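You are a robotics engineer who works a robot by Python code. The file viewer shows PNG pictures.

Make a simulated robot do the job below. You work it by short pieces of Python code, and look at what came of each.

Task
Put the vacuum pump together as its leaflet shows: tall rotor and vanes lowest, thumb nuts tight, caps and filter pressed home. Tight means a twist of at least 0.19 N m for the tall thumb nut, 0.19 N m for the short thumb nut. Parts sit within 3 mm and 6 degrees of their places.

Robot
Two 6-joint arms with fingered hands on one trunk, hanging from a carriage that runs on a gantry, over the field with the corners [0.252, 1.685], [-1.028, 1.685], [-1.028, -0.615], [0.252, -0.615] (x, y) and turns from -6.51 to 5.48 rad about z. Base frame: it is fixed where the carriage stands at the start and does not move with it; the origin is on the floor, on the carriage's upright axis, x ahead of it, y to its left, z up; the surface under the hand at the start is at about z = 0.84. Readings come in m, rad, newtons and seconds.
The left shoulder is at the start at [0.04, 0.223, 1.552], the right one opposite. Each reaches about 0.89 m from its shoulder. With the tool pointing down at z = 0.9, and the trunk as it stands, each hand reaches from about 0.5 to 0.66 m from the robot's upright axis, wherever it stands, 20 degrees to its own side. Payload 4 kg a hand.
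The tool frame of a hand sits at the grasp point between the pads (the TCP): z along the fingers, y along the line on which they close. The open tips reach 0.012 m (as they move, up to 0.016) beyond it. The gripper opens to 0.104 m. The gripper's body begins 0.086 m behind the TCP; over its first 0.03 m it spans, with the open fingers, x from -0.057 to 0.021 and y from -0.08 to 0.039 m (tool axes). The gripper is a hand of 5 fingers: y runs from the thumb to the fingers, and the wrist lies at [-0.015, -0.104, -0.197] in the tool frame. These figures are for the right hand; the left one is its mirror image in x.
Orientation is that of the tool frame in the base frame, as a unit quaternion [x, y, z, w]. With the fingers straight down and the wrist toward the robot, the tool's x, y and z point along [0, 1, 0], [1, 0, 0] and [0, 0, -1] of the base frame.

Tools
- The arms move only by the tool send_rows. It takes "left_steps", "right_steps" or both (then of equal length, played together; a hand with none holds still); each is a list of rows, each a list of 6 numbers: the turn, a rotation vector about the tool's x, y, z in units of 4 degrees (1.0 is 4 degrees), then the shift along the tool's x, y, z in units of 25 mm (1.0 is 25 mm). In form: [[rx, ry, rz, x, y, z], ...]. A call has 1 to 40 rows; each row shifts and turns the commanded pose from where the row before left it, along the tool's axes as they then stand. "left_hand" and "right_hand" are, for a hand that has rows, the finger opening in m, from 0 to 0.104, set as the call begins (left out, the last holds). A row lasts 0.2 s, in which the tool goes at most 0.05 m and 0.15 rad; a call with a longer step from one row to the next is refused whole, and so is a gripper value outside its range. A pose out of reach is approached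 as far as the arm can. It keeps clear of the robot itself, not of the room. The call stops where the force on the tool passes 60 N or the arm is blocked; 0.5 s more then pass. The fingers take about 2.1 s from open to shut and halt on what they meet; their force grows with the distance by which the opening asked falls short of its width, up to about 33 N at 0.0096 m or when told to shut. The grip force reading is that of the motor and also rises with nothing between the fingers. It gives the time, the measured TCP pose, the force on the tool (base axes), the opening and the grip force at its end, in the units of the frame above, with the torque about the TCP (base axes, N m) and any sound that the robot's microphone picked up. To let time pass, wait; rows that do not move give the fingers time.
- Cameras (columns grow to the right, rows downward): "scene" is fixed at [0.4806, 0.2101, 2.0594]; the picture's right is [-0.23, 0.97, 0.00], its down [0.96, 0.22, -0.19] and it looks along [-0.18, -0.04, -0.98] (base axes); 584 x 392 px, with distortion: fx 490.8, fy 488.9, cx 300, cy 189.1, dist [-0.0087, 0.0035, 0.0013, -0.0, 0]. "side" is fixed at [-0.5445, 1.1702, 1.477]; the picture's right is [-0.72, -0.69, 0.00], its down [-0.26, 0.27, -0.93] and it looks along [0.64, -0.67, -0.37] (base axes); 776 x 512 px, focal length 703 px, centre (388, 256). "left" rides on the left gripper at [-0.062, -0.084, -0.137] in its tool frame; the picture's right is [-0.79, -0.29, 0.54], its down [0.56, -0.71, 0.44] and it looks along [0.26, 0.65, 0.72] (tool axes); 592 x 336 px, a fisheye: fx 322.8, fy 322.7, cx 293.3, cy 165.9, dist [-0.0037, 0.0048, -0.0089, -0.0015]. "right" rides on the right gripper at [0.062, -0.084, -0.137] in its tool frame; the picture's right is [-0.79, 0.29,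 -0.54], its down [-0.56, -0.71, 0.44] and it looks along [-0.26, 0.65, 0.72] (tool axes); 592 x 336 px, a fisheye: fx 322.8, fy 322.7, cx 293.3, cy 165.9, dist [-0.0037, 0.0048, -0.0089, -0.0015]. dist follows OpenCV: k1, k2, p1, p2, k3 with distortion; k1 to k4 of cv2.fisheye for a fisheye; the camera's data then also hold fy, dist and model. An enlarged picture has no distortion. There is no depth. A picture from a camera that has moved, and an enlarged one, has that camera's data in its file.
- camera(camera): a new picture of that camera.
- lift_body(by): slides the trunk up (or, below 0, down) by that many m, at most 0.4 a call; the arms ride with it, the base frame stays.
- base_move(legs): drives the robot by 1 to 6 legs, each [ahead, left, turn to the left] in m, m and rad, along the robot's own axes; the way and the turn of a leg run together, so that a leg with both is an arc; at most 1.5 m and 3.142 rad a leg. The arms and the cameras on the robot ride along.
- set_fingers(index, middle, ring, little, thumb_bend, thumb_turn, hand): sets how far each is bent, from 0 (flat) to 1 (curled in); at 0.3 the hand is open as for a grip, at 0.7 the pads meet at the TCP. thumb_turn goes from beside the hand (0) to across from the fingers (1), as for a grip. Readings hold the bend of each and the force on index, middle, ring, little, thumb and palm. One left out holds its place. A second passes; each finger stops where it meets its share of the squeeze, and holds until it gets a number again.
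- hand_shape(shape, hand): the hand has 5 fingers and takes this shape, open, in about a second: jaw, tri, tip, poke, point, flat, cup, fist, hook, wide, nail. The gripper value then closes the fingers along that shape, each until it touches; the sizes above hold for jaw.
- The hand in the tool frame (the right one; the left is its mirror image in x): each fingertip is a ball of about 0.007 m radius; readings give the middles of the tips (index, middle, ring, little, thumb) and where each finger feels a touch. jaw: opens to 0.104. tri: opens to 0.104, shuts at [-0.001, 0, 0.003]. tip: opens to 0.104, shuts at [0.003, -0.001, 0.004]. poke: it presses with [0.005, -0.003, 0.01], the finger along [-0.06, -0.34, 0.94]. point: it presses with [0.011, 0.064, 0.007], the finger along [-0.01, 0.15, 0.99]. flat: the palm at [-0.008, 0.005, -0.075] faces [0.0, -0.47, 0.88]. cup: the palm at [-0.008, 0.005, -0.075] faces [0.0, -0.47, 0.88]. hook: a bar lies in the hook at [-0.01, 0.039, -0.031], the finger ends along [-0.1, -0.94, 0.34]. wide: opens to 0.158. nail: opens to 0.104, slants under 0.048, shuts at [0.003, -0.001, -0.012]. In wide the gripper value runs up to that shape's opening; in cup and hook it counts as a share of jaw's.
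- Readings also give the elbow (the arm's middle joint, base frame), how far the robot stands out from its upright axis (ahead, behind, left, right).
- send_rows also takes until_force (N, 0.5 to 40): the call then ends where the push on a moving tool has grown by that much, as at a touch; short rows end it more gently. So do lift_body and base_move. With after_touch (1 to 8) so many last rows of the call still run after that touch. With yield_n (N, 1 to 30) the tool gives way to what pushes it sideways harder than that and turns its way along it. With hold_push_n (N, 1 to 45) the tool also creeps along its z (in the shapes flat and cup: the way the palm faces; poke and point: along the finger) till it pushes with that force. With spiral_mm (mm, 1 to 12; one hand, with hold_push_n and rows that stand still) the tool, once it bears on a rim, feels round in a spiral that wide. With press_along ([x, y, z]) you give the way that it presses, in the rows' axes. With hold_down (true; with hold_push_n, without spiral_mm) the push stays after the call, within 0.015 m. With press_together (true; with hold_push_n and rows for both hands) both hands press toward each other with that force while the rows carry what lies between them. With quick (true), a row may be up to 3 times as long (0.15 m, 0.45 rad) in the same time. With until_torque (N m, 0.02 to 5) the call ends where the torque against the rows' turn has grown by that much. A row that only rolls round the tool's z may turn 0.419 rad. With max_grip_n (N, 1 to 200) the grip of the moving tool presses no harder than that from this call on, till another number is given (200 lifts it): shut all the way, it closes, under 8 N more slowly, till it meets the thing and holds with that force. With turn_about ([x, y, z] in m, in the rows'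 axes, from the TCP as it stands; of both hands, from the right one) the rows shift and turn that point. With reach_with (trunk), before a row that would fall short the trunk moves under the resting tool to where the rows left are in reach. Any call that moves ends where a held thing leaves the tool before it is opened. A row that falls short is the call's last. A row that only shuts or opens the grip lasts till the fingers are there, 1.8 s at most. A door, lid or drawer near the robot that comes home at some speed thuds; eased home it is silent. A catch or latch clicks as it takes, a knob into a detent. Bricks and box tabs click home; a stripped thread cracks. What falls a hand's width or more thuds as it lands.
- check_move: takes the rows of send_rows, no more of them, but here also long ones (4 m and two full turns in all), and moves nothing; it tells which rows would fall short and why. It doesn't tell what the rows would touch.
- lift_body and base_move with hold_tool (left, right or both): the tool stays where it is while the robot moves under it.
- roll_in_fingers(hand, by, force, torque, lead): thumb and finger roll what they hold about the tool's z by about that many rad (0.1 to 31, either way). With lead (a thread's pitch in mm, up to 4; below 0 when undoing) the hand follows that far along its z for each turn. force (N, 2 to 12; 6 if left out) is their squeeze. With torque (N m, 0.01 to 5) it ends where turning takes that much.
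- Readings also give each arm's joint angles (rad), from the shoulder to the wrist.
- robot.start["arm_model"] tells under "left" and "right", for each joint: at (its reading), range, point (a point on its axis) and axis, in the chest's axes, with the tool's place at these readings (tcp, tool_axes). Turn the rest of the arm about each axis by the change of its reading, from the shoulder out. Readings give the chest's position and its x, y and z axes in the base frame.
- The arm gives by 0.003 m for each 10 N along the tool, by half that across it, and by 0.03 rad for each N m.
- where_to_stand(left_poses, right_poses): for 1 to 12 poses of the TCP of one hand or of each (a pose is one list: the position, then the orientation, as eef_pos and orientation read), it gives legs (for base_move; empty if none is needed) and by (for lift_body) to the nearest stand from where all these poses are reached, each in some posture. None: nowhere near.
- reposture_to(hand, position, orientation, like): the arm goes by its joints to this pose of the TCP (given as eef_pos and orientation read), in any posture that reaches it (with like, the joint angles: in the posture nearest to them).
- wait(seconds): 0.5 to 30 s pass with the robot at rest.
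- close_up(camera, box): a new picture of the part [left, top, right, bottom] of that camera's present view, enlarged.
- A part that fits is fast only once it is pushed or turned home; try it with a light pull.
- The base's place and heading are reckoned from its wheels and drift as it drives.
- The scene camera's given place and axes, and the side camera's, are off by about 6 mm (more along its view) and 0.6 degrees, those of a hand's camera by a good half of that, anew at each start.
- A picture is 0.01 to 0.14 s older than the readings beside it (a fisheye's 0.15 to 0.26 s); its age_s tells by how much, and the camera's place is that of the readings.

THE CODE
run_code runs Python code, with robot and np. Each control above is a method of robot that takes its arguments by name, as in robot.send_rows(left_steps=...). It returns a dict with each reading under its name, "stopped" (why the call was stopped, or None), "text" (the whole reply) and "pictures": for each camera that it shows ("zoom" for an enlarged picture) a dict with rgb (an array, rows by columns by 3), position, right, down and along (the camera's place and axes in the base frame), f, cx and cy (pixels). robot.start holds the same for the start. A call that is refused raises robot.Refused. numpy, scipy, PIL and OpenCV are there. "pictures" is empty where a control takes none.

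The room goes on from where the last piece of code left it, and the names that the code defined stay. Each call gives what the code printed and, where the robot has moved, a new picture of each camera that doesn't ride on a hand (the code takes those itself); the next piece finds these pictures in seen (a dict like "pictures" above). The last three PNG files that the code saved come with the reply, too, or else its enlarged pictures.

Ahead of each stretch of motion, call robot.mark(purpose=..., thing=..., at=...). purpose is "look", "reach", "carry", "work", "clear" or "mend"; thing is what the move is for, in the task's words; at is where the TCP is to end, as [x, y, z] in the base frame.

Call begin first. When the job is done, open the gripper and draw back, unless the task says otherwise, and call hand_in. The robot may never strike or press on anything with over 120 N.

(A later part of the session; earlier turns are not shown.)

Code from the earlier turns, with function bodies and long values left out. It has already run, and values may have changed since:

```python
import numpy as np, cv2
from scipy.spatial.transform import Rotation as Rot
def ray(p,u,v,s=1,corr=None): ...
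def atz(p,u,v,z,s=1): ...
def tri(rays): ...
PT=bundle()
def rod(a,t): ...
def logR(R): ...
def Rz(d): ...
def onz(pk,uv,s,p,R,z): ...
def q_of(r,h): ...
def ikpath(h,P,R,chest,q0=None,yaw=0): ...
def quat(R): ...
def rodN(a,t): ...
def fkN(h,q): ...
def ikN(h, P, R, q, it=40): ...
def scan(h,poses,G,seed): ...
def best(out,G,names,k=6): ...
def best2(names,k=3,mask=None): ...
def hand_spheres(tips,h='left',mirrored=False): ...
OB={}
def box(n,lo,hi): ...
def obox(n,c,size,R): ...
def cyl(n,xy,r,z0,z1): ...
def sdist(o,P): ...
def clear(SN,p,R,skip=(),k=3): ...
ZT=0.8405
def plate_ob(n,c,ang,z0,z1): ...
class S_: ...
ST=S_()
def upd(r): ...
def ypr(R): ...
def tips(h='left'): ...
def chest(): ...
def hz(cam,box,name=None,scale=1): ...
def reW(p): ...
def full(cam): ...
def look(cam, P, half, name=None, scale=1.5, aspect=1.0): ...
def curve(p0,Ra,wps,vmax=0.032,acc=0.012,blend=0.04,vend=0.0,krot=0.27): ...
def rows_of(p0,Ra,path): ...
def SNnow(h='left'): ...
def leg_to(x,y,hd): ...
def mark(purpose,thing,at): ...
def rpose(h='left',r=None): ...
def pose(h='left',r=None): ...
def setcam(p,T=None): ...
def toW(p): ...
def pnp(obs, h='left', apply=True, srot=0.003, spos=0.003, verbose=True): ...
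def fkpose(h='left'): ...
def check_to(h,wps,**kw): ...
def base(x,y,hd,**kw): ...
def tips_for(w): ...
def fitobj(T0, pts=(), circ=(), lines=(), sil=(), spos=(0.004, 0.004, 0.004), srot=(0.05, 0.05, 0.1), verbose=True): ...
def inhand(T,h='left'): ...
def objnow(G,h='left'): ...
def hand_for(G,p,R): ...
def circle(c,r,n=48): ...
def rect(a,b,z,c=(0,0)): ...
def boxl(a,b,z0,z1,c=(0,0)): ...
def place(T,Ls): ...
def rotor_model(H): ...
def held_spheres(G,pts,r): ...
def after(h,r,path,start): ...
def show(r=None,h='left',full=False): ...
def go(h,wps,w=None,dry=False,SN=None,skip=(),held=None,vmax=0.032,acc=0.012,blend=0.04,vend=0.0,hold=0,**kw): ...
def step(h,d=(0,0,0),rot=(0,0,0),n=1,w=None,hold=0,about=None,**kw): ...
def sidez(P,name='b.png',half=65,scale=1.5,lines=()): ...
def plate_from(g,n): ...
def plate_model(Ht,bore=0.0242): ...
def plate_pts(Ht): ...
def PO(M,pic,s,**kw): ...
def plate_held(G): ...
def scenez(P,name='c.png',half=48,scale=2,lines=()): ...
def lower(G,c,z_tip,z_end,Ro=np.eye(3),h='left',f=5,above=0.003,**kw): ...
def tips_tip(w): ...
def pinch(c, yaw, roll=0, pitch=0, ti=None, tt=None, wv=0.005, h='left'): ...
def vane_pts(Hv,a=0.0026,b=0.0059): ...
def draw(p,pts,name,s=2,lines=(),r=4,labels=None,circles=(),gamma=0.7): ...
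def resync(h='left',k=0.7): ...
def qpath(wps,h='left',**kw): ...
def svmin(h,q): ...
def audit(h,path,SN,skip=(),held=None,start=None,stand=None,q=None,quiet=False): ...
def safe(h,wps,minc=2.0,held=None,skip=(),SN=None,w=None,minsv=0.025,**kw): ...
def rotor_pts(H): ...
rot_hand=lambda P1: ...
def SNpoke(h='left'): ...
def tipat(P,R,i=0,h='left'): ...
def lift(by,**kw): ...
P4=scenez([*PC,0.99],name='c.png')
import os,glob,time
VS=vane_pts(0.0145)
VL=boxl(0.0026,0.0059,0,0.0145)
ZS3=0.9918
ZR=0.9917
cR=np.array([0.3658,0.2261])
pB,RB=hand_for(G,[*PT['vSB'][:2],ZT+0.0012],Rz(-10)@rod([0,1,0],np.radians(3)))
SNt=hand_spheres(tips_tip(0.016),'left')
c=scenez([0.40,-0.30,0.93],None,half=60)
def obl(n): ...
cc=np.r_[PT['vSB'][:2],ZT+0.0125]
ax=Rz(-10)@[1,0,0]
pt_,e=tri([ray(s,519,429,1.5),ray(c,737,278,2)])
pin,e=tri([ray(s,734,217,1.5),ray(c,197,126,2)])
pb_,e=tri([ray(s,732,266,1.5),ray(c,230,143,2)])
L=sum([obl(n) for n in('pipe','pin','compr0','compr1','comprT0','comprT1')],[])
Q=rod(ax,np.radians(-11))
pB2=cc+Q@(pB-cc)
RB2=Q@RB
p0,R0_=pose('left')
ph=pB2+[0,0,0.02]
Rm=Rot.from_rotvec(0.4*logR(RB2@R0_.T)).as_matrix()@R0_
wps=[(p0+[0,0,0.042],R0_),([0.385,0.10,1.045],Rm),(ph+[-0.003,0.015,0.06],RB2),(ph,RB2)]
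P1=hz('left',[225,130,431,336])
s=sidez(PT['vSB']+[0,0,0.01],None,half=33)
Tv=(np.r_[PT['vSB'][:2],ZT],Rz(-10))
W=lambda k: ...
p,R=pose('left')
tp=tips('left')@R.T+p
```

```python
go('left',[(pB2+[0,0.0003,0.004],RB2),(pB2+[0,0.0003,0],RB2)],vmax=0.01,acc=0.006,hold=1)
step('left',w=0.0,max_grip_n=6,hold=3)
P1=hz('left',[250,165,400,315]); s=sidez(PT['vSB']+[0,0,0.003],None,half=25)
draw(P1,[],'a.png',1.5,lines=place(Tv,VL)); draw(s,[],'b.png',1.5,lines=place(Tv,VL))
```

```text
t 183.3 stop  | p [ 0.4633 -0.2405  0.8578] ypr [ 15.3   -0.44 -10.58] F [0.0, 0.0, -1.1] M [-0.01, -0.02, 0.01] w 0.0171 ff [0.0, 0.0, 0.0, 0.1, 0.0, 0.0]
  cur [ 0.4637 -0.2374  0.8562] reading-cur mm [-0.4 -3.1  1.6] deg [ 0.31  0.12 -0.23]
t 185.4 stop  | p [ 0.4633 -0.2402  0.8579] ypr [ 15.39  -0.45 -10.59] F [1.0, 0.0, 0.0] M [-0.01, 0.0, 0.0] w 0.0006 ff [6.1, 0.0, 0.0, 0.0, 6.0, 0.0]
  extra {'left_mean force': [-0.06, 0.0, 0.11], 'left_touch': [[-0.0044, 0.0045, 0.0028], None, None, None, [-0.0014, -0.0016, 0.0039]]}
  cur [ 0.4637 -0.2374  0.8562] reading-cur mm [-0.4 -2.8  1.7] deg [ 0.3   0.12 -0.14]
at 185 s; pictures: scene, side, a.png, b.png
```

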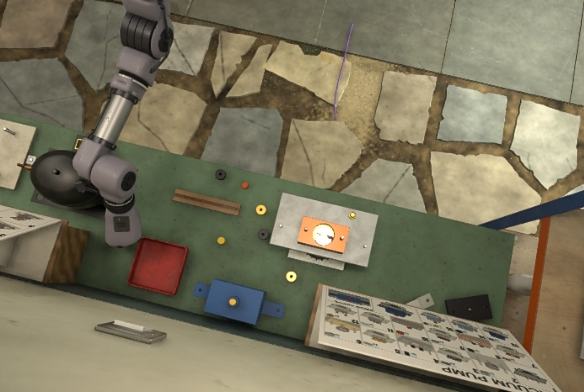

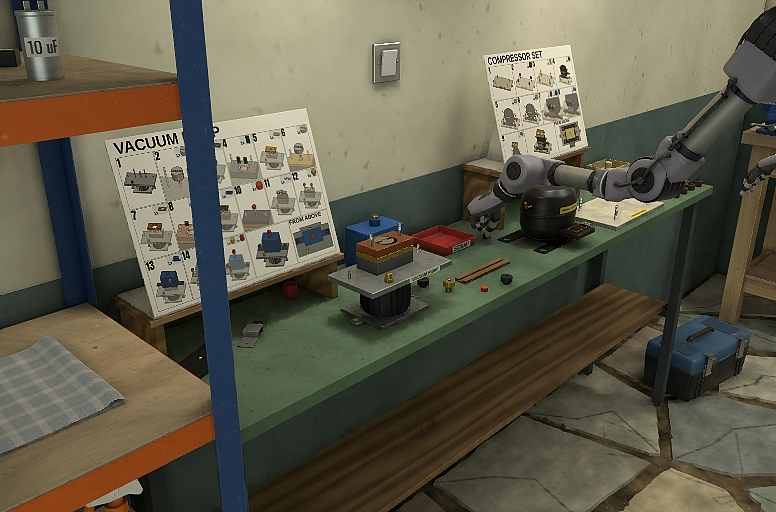

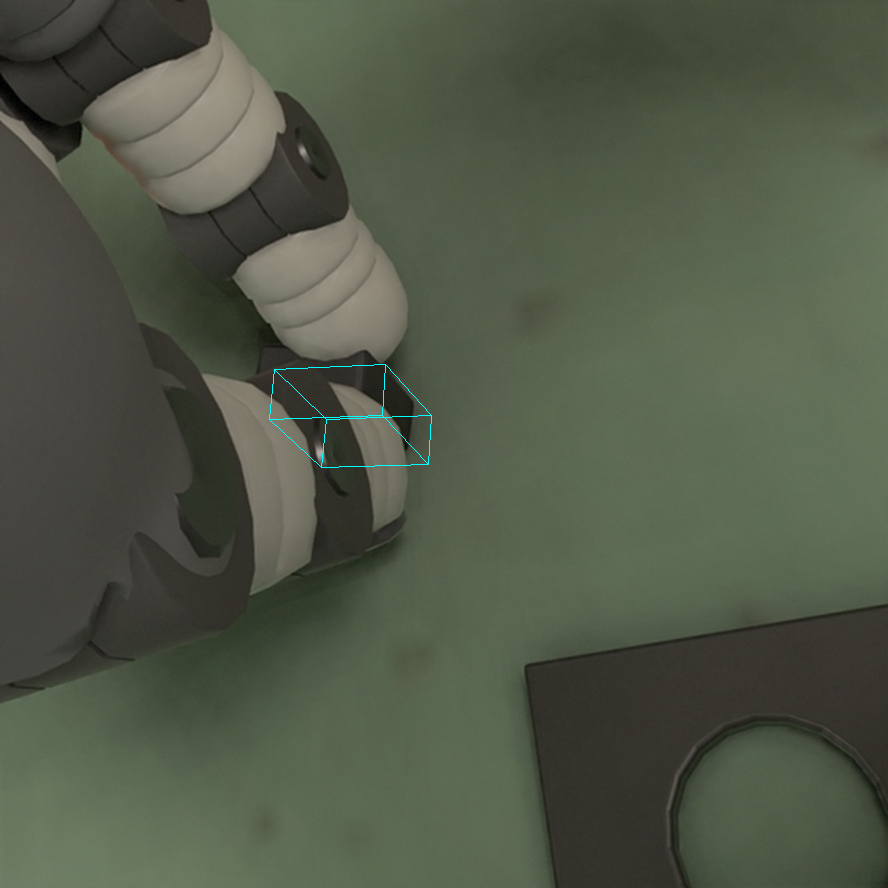

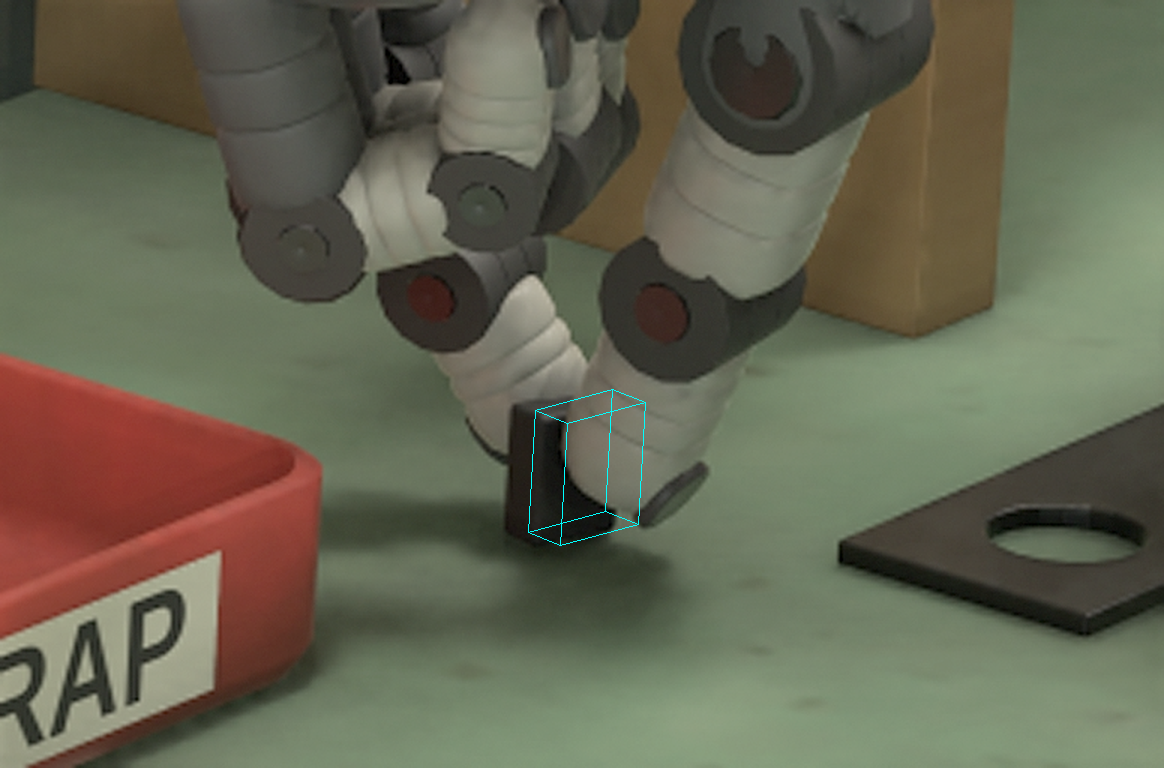

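```python
T=fitobj(Tv,pts=PO(VS,P1,1.5,BL=(261,347),BR=(367,350),BRb=(415,402),FRb=(410,451))+PO(VS,s,1.5,BL=(511,399),FL=(544,412),BLb=(505,526),FLb=(538,539),FRb=(614,522)),spos=(0.003,0.003,0.001),srot=(0.05,0.05,0.1))
G=inhand(T); print(G)
OB.pop('vSB',None)
p0,R0_=pose('left')
pa,Ra=hand_for(G,[*cR,ZR+0.005],rod([0,1,0],np.radians(1)))
print(pa,ypr(Ra))
Rm=Rot.from_rotvec(0.8*logR(Ra@R0_.T)).as_matrix()@R0_
held=held_spheres(G,[(0,y,z) for y in(-0.003,0.003) for z in(0.004,0.011)],0.0035)
wps=[(p0+[-0.003,0.012,0.07],R0_),([0.375,0.09,1.05],Rm),(pa+[0,0,0.042],Ra),(pa,Ra)]
mark('carry','short vane',pa)
r=safe('left',wps,held=held,blend=[0.05,0.06,0.018],hold=2,minc=1,minsv=0.02)
P1=hz('left',[250,165,400,315]); To=objnow(G)
s2=sidez([0.366,0.232,ZR+0.006],None,half=16)
L=place(To,VL)+place((np.array([0.3659,0.2403,ZR-0.015]),np.eye(3)),rotor_model(0.015)[1:])
draw(P1,[PT['tallR'],PT['tallL']],'a.png',1.5,lines=L); draw(s2,[],'b.png',1.5); draw(P1,[],'c.png',1.5)
```

```text
fit p [ 0.4658 -0.2391  0.8412] rot deg [  1.49   0.9  -12.39] sd [0.12 0.14 0.11] [0.73 0.72 0.98] res [0.1 0.4 0.2 0.2 0.4 0.3 0.1 0.3 0.3]
(array([0.0007, 0.0017, 0.0152]), array([[-0.4572,  0.8621, -0.2185],
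       [ 0.8837,  0.4681, -0.0022],
       [ 0.1004, -0.1941, -0.9758]]))
[0.3634 0.2276 1.0117] [ 27.9127  -1.0077 -12.1537]
rows 21 ik err 0.0000 margin 0.27 dq 0.14 sv 0.040@16 clear [(3.6, 'table', 'held', 0), (5.4, 'stack', 'held', 20), (8.3, 'shaft', 'held', 20), (13.5, 'comprT1', 'cam', 0)] arm (57.3, 'pipe', 'arm')
t 190.2 stop  | p [0.3653 0.2252 1.0124] ypr [ 28.07  -0.75 -12.36] F [0.3, -0.1, 0.6] M [0.02, -0.01, -0.01] w 0.0005 ff [6.7, 0.1, 0.0, 0.1, 6.6, 0.1]
  extra {'left_mean force': [0.04, -0.07, 0.18], 'left_touch': [[-0.0042, 0.0046, 0.0042], None, None, None, [-0.0019, -0.0024, 0.0037]]}
  cur [0.3634 0.2276 1.0117] reading-cur mm [ 1.9 -2.4  0.7] deg [-0.06 -0.33  0.16]
at 190 s; pictures: scene, side, a.png, b.png, c.png
```

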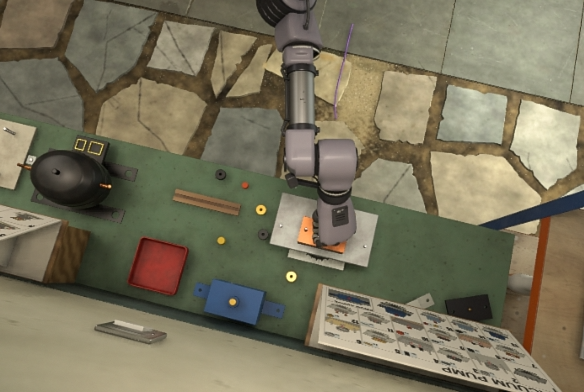

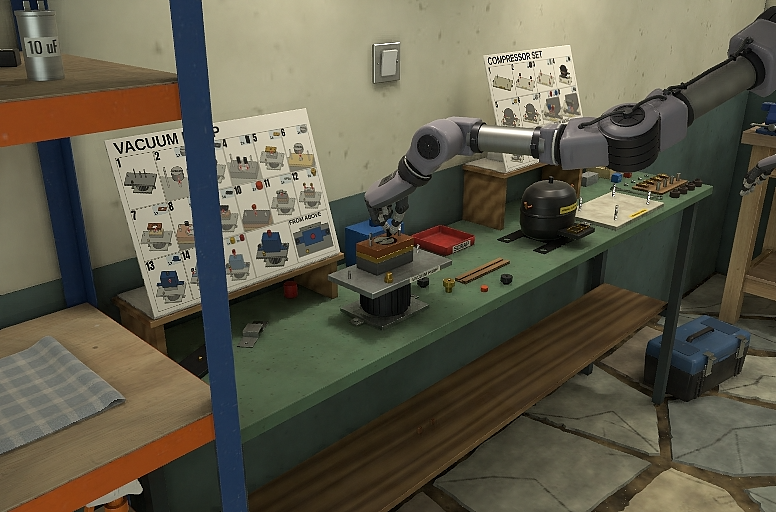

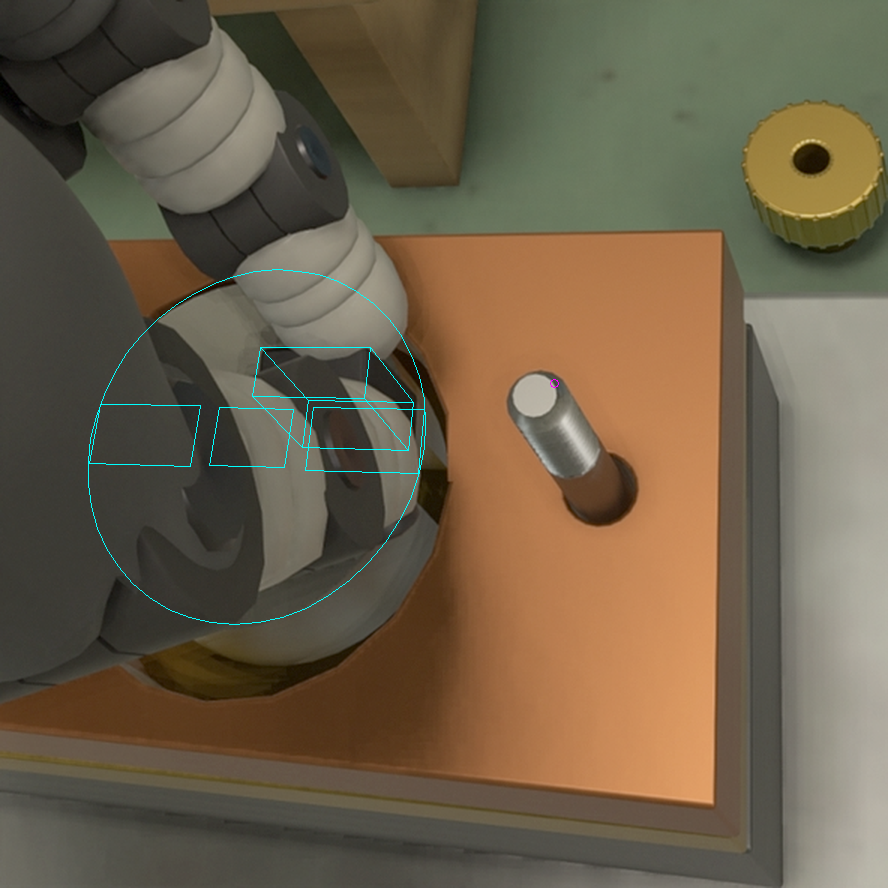

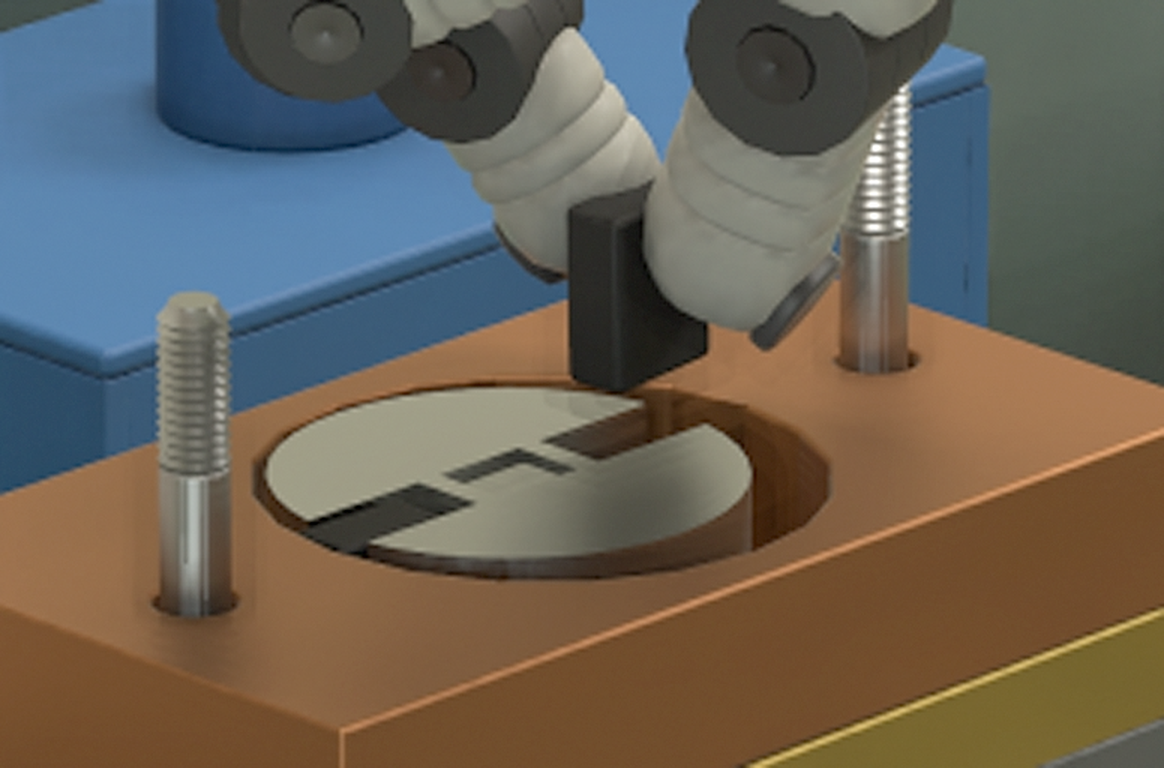

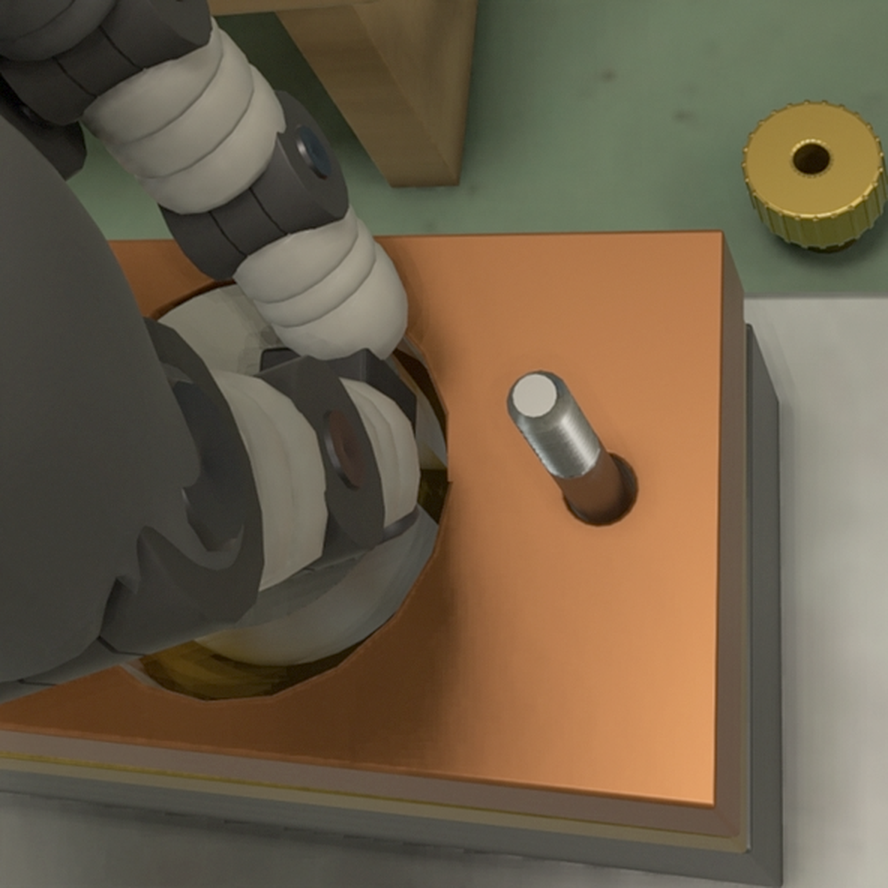

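```python
PT['oFR2']=np.r_[atz(P4,336,172,ZS3,2)]; PT['oBR2']=np.r_[atz(P4,259,481,ZS3,2)]
print(PT['oFR2'],PT['oBR2'])
T=pnp([(P1,1.5,dict(tallR=(535,395),oBR2=(723,231),oFR2=(714,805)))],spos=0.002,srot=0.002)
To=fitobj(objnow(G),pts=PO(VS,P1,1.5,BL=(262,349),BR=(368,348),BRb=(418,399))+PO(VS,s2,1.5,FLb=(618,395),BLb=(570,381),BL=(569,207),FL=(617,222),FRb=(708,356)),spos=(0.002,0.002,0.002),srot=(0.05,0.05,0.1))
L=place(To,VL)+place((np.array([0.3659,0.2403,ZR-0.015]),np.eye(3)),rotor_model(0.015)[1:])
draw(P1,[],'a.png',1.5,lines=L); draw(s2,[PT[n] for n in('s2Rfi','s2Rbi','s2Rbo','s2Rfo')],'b.png',1.5,lines=place(To,VL))
```

```text
[0.3342 0.1879 0.9918] [0.3916 0.1876 0.9918]
pnp shift mm [ 0.65 -2.17  1.89] deg [-0.01 -0.03  0.02] vs reading [-1.3  0.3  1.2] [ 0.06  0.3  -0.14] [('tallR', 0.24), ('oBR2', 0.37), ('oFR2', 0.09)]
fit p [0.3668 0.2241 0.9966] rot deg [-0.03  1.11  5.25] sd [0.16 0.16 0.13] [0.75 0.8  0.98] res [0.8 0.6 0.3 0.4 0.3 0.5 0.2 0.4]
at 190 s; pictures: a.png, b.png
```

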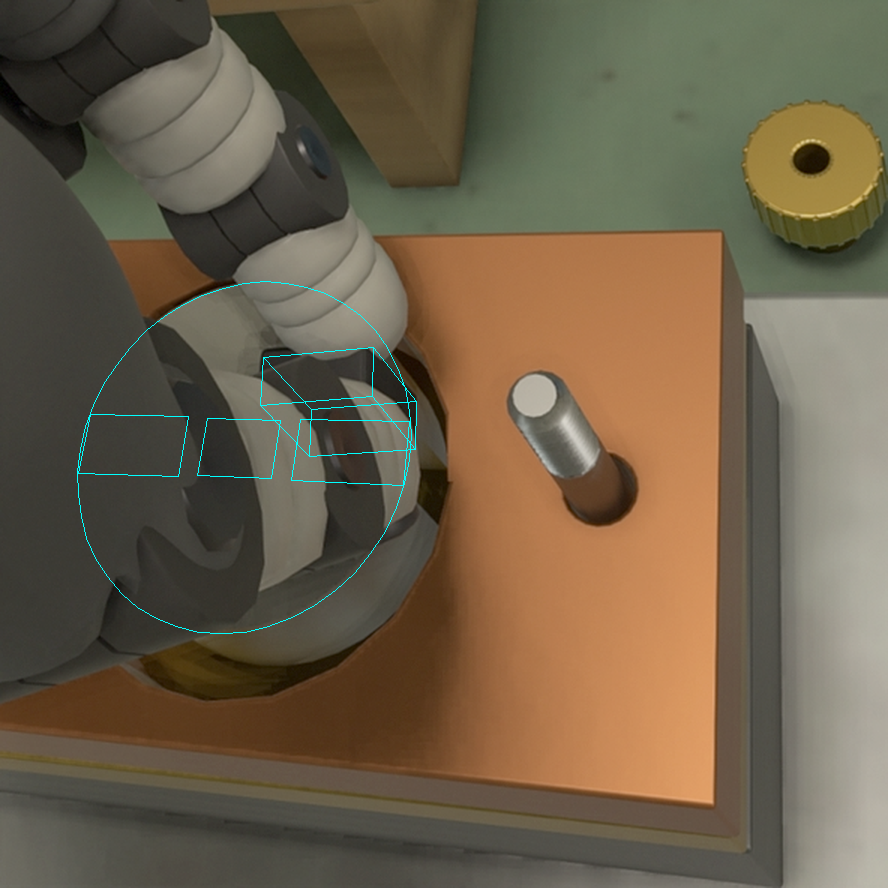

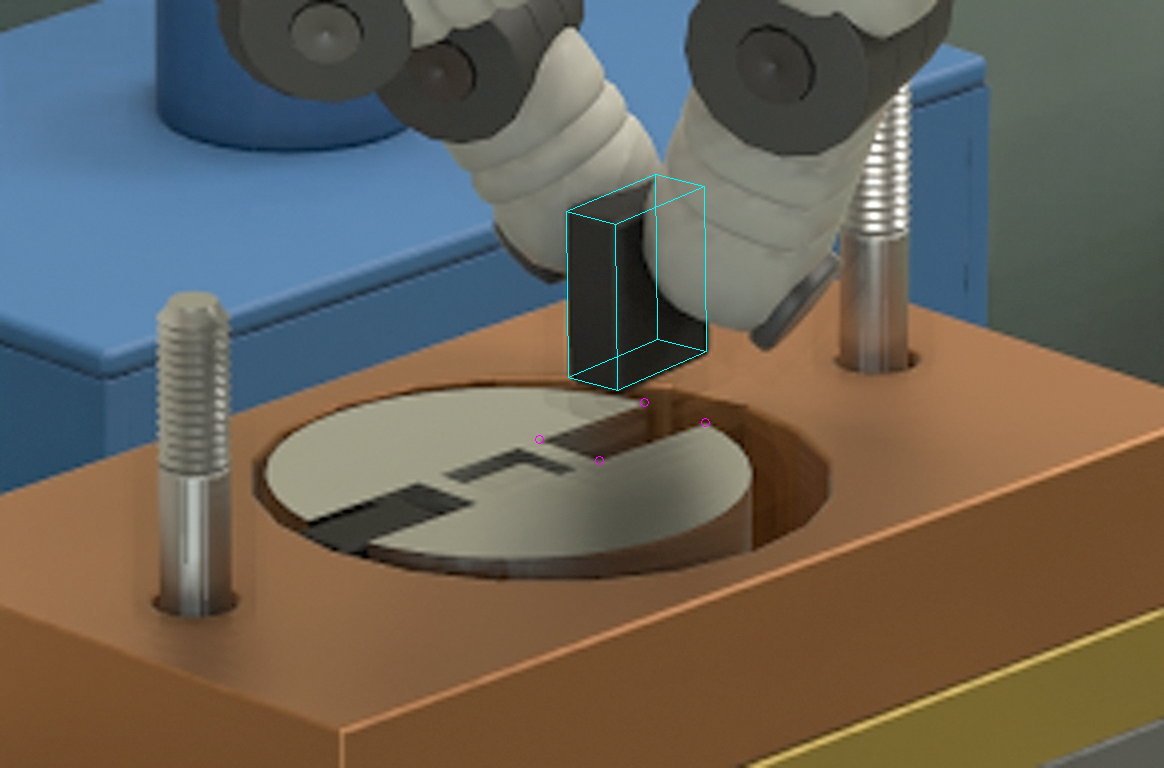

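```python
To=(To[0]+[0.0001,0,-0.0002],Rz(2.0)@rod([0,1,0],np.radians(1)))
G=inhand(To); Ro=rod([0,1,0],np.radians(1.5))
cR=np.array([0.3658,0.2262])
pa,Ra=hand_for(G,[*cR,ZR+0.0018],Ro); pb,_=hand_for(G,[*cR,ZR-0.0022],Ro)
print(clear(SNnow('left'),pb,Ra), pb+Ra@np.array([0.0026,-0.008,0.0142]))
mark('carry','short vane',pb)
r=go('left',[(pa,Ra),(pb,Ra)],vmax=0.002,acc=0.002,blend=0.001,until_force=3,hold=1)
print(objnow(G)[0])
P1=hz('left',[250,165,400,315]); s2=sidez([0.366,0.232,ZR+0.006],None,half=16)
draw(P1,[],'a.png',1.5,lines=place(objnow(G),VL)); draw(s2,[],'b.png',1.5)
```

```text
[(3.9, 'stack', 'tT'), (10.4, 'shaft', 'tT'), (12.0, 'studL', 'r1')] [0.3558 0.2237 0.9925]
t 192.2 stop  | p [0.3633 0.2277 1.0071] ypr [ 26.14  -1.49 -12.15] F [-0.5, 0.3, -0.8] M [-0.01, -0.02, 0.0] w 0.0005 ff [6.7, 0.0, 0.0, 0.0, 6.8, 0.0]
  extra {'left_touch': [[-0.0038, 0.0046, 0.0042], None, None, None, [-0.0023, -0.0018, 0.0042]]}
  cur [0.3632 0.2277 1.0068] reading-cur mm [0.1 0.  0.3] deg [-0.2  -0.04  0.21]
[0.3658 0.2262 0.9895]
at 192 s; pictures: scene, side, a.png, b.png
```

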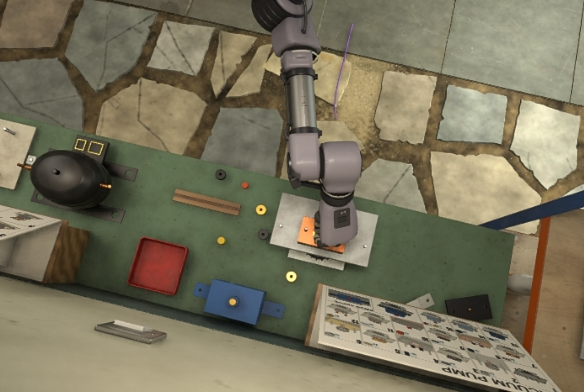

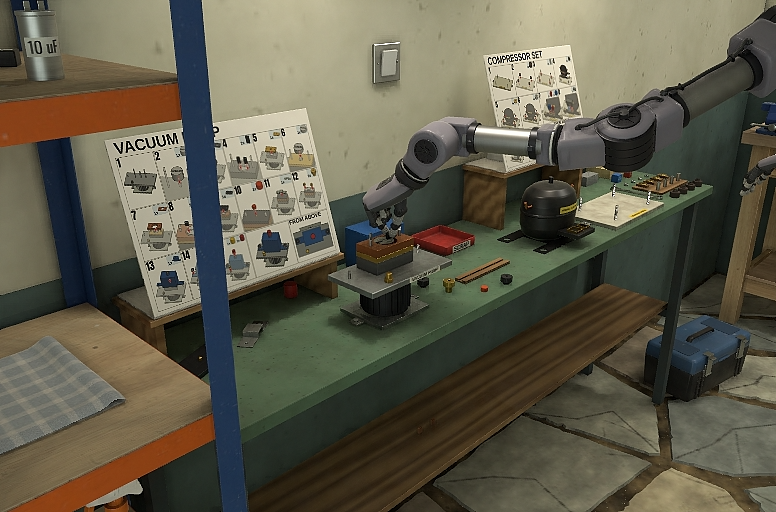

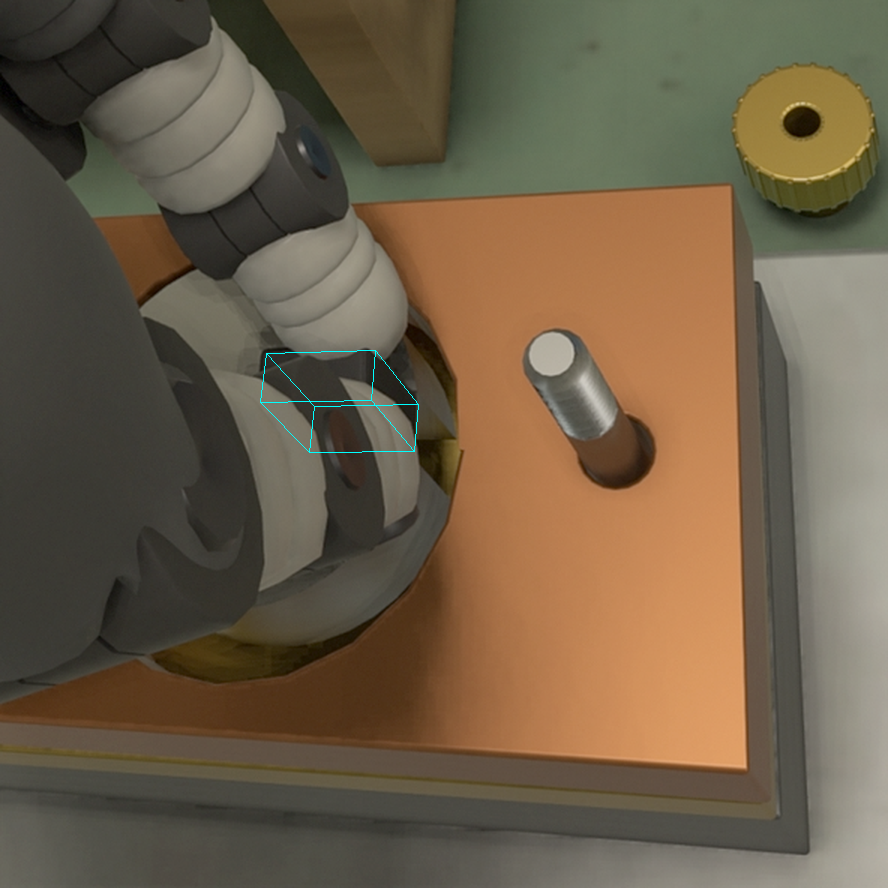

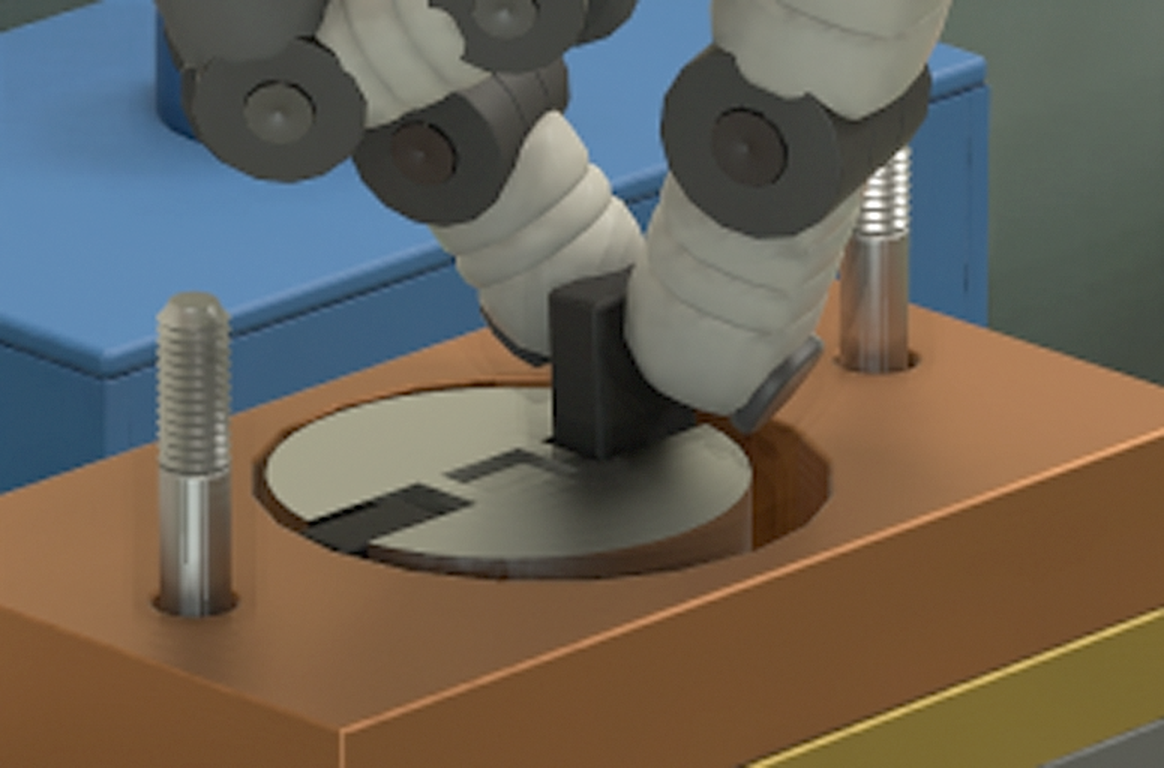

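```python
mark('clear','short vane',pose('left')[0]+[0,0,0.0005])
r=step('left',d=(0,0,0.0005),w=0.016,max_grip_n=200,hold=2)
P2=hz('left',[260,190,380,310]); draw(P2,[],'c.png',1.5)
s3=sidez([0.366,0.232,ZR+0.006],None,half=16); draw(s3,[],'b.png',1.5)
ck=scenez([0.4408,0.6252,0.85],None,half=48); draw(ck,[],'a.png',2)
print(OB['black'],OB['brk'],OB['shelf'],OB['legL'],OB['leaflet'],OB['rack'])
```

```text
t 194.0 stop  | p [0.3634 0.2276 1.0071] ypr [ 26.14  -1.49 -12.15] F [0.2, -0.4, 0.3] M [0.0, 0.0, 0.02] w 0.0166 ff [0.0, 0.0, 0.0, 0.0, 0.0, 0.1]
  extra {'left_mean force': [0.01, -0.18, -0.18]}
  cur [0.3632 0.2277 1.0073] reading-cur mm [ 0.2 -0.1 -0.2] deg [-0.2  -0.04  0.21]
('b', array([0.4408, 0.6252, 0.8455]), array([0.0285, 0.0515, 0.005 ]), array([[ 0.9291, -0.3697,  0.    ],
       [ 0.3697,  0.9291,  0.    ],
       [ 0.    ,  0.    ,  1.    ]])) ('b', array([0.4676, 0.4937, 0.8475]), array([0.015 , 0.0525, 0.007 ]), array([[ 0.809 , -0.5878,  0.    ],
       [ 0.5878,  0.809 ,  0.    ],
       [ 0.    ,  0.    ,  1.    ]])) ('b', array([0.5357, 0.475 , 0.9344]), array([0.0692, 0.219 , 0.0059]), array([[1., 0., 0.],
       [0., 1., 0.],
       [0., 0., 1.]])) ('b', array([0.5407, 0.6745, 0.8853]), array([0.0643, 0.0075, 0.0448]), array([[1., 0., 0.],
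       [0., 1., 0.],
       [0., 0., 1.]])) ('b', array([0.5164, 0.475 , 1.0871]), array([0.003 , 0.21  , 0.1499]), array([[ 0.9542,  0.    ,  0.299 ],
       [ 0.    ,  1.    ,  0.    ],
       [-0.299 ,  0.    ,  0.9542]])) ('b', array([0.365, 1.115, 1.   ]), array([0.255, 0.385, 1.   ]), array([[1., 0., 0.],
       [0., 1., 0.],
       [0., 0., 1.]]))
at 194 s; pictures: scene, side, c.png, b.png, a.png
```

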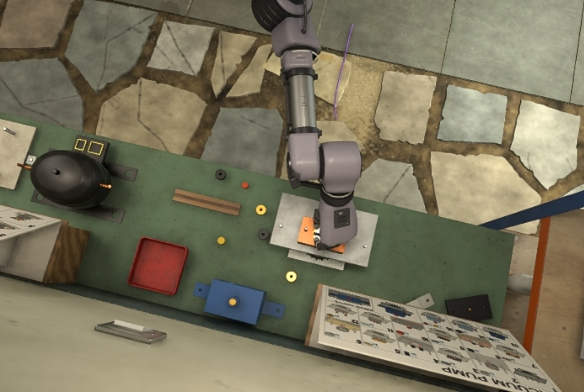

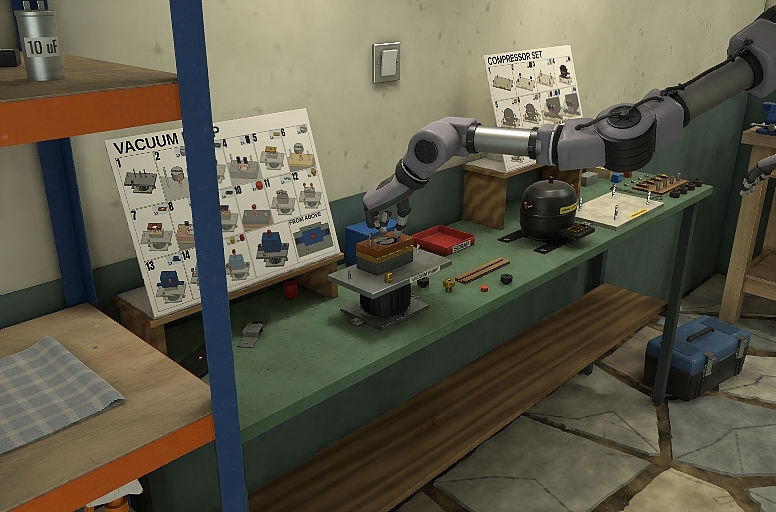

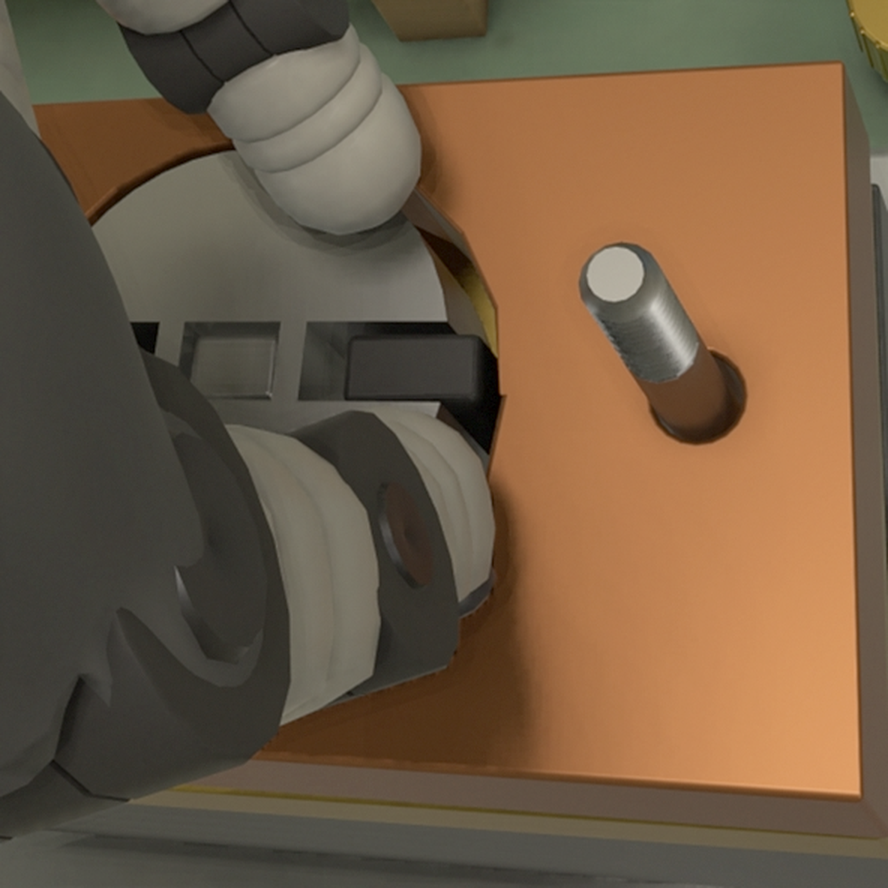

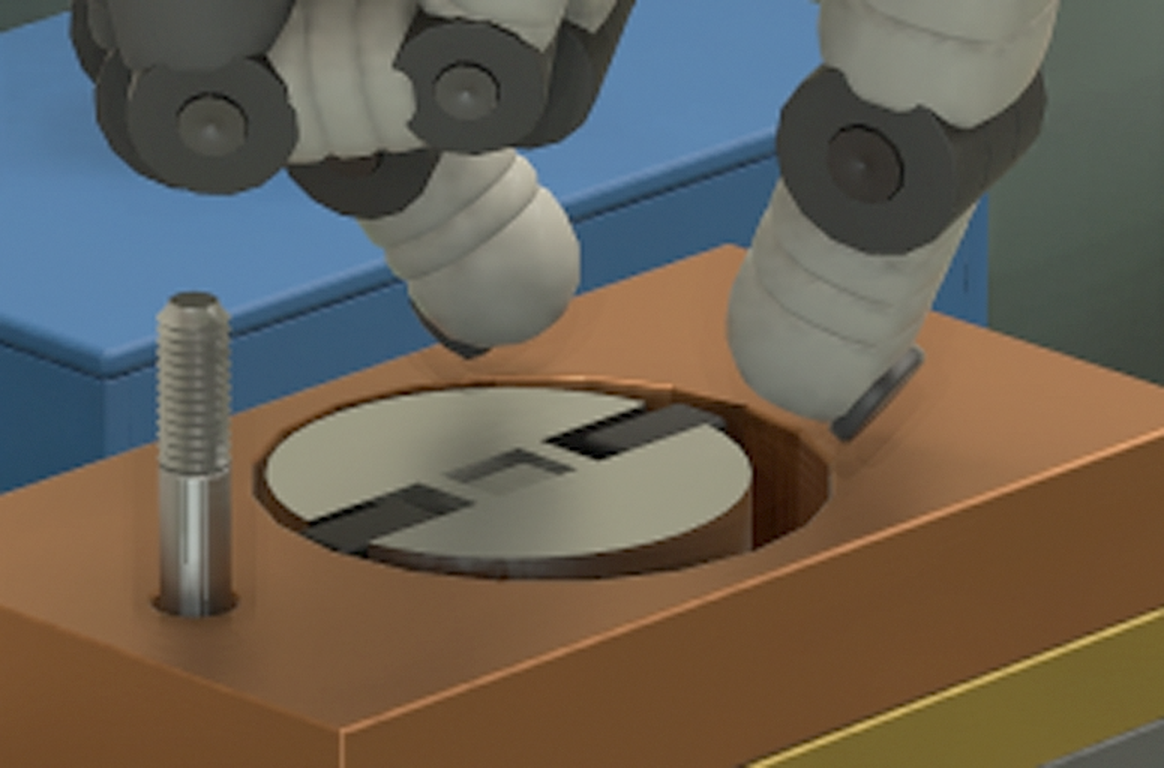

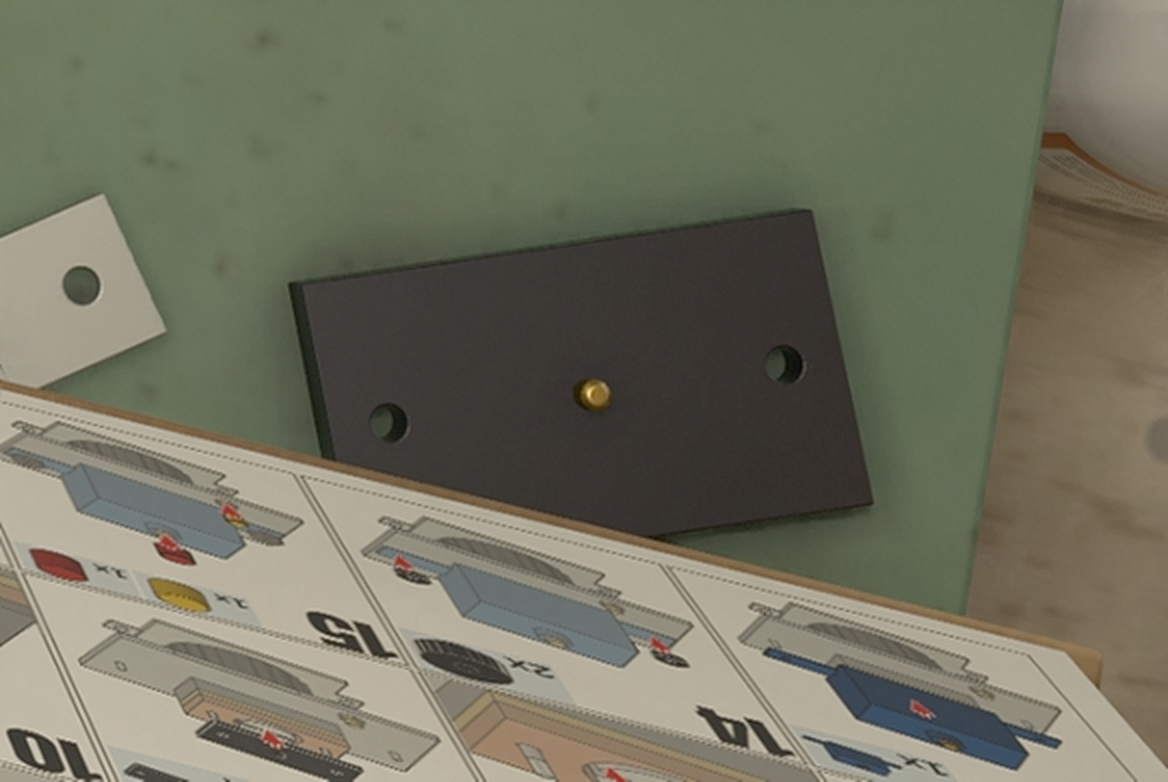

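```python
T=pnp([(P2,1.5,dict(tallR=(615,272),oBR2=(842,62),oFR2=(861,799),s2Rfi=(299,401),s2Rbi=(305,322),s2Rbo=(446,322),s2Rfo=(439,402)))],spos=0.002,srot=0.002)
for n,a,b in (('BL',(349,335),None),('FL',(345,400),None),('BR',(481,335),None),('FR',(474,401),None)):
    print(n,atz(P2,*a,ZR-0.0003,1.5))
for n,uv in dict(hBL=(184,322),hBR=(281,322),hFR=(274,400)).items(): print(n,atz(P2,*uv,ZR,1.5))
print(len(os.listdir('pics')), sorted(os.listdir('pics'))[:10], sorted(os.listdir('pics'))[-10:])
# leaflet cells through the hand camera and the side camera
f=full('left'); draw(f,[],'a.png',2)
z1=hz('side',[170,135,290,215]); draw(z1,[],'b.png',2)
z2=hz('side',[165,185,255,245]); draw(z2,[],'c.png',2)
```

```text
pnp shift mm [ 0.06  0.25 -0.74] deg [-0.02 -0.02  0.05] vs reading [-0.2  0.3 -0.6] [ 0.18  0.02 -0.15] [('tallR', 0.15), ('oBR2', 0.46), ('oFR2', 0.21), ('s2Rfi', 0.12), ('s2Rbi', 0.23), ('s2Rbo', 0.05), ('s2Rfo', 0.16)]
BL [0.3683 0.2293 0.9914]
FL [0.3627 0.2292 0.9914]
BR [0.3681 0.2176 0.9914]
FR [0.3625 0.2179 0.9914]
hBL [0.3697 0.2449 0.9917]
hBR [0.3695 0.2356 0.9917]
hFR [0.3626 0.2355 0.9917]
626 ['000_left.json', '000_left.png', '000_right.json', '000_right.png', '000_scene.json', '000_scene.png', '000_side.json', '000_side.png', '001_scene.json', '001_scene.png'] ['357_zoom.json', '357_zoom.png', '358_scene.json', '358_scene.png', '359_zoom.json', '359_zoom.png', '360_scene.json', '360_scene.png', '360_side.json', '360_side.png']
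at 194 s; pictures: a.png, b.png, c.png
```

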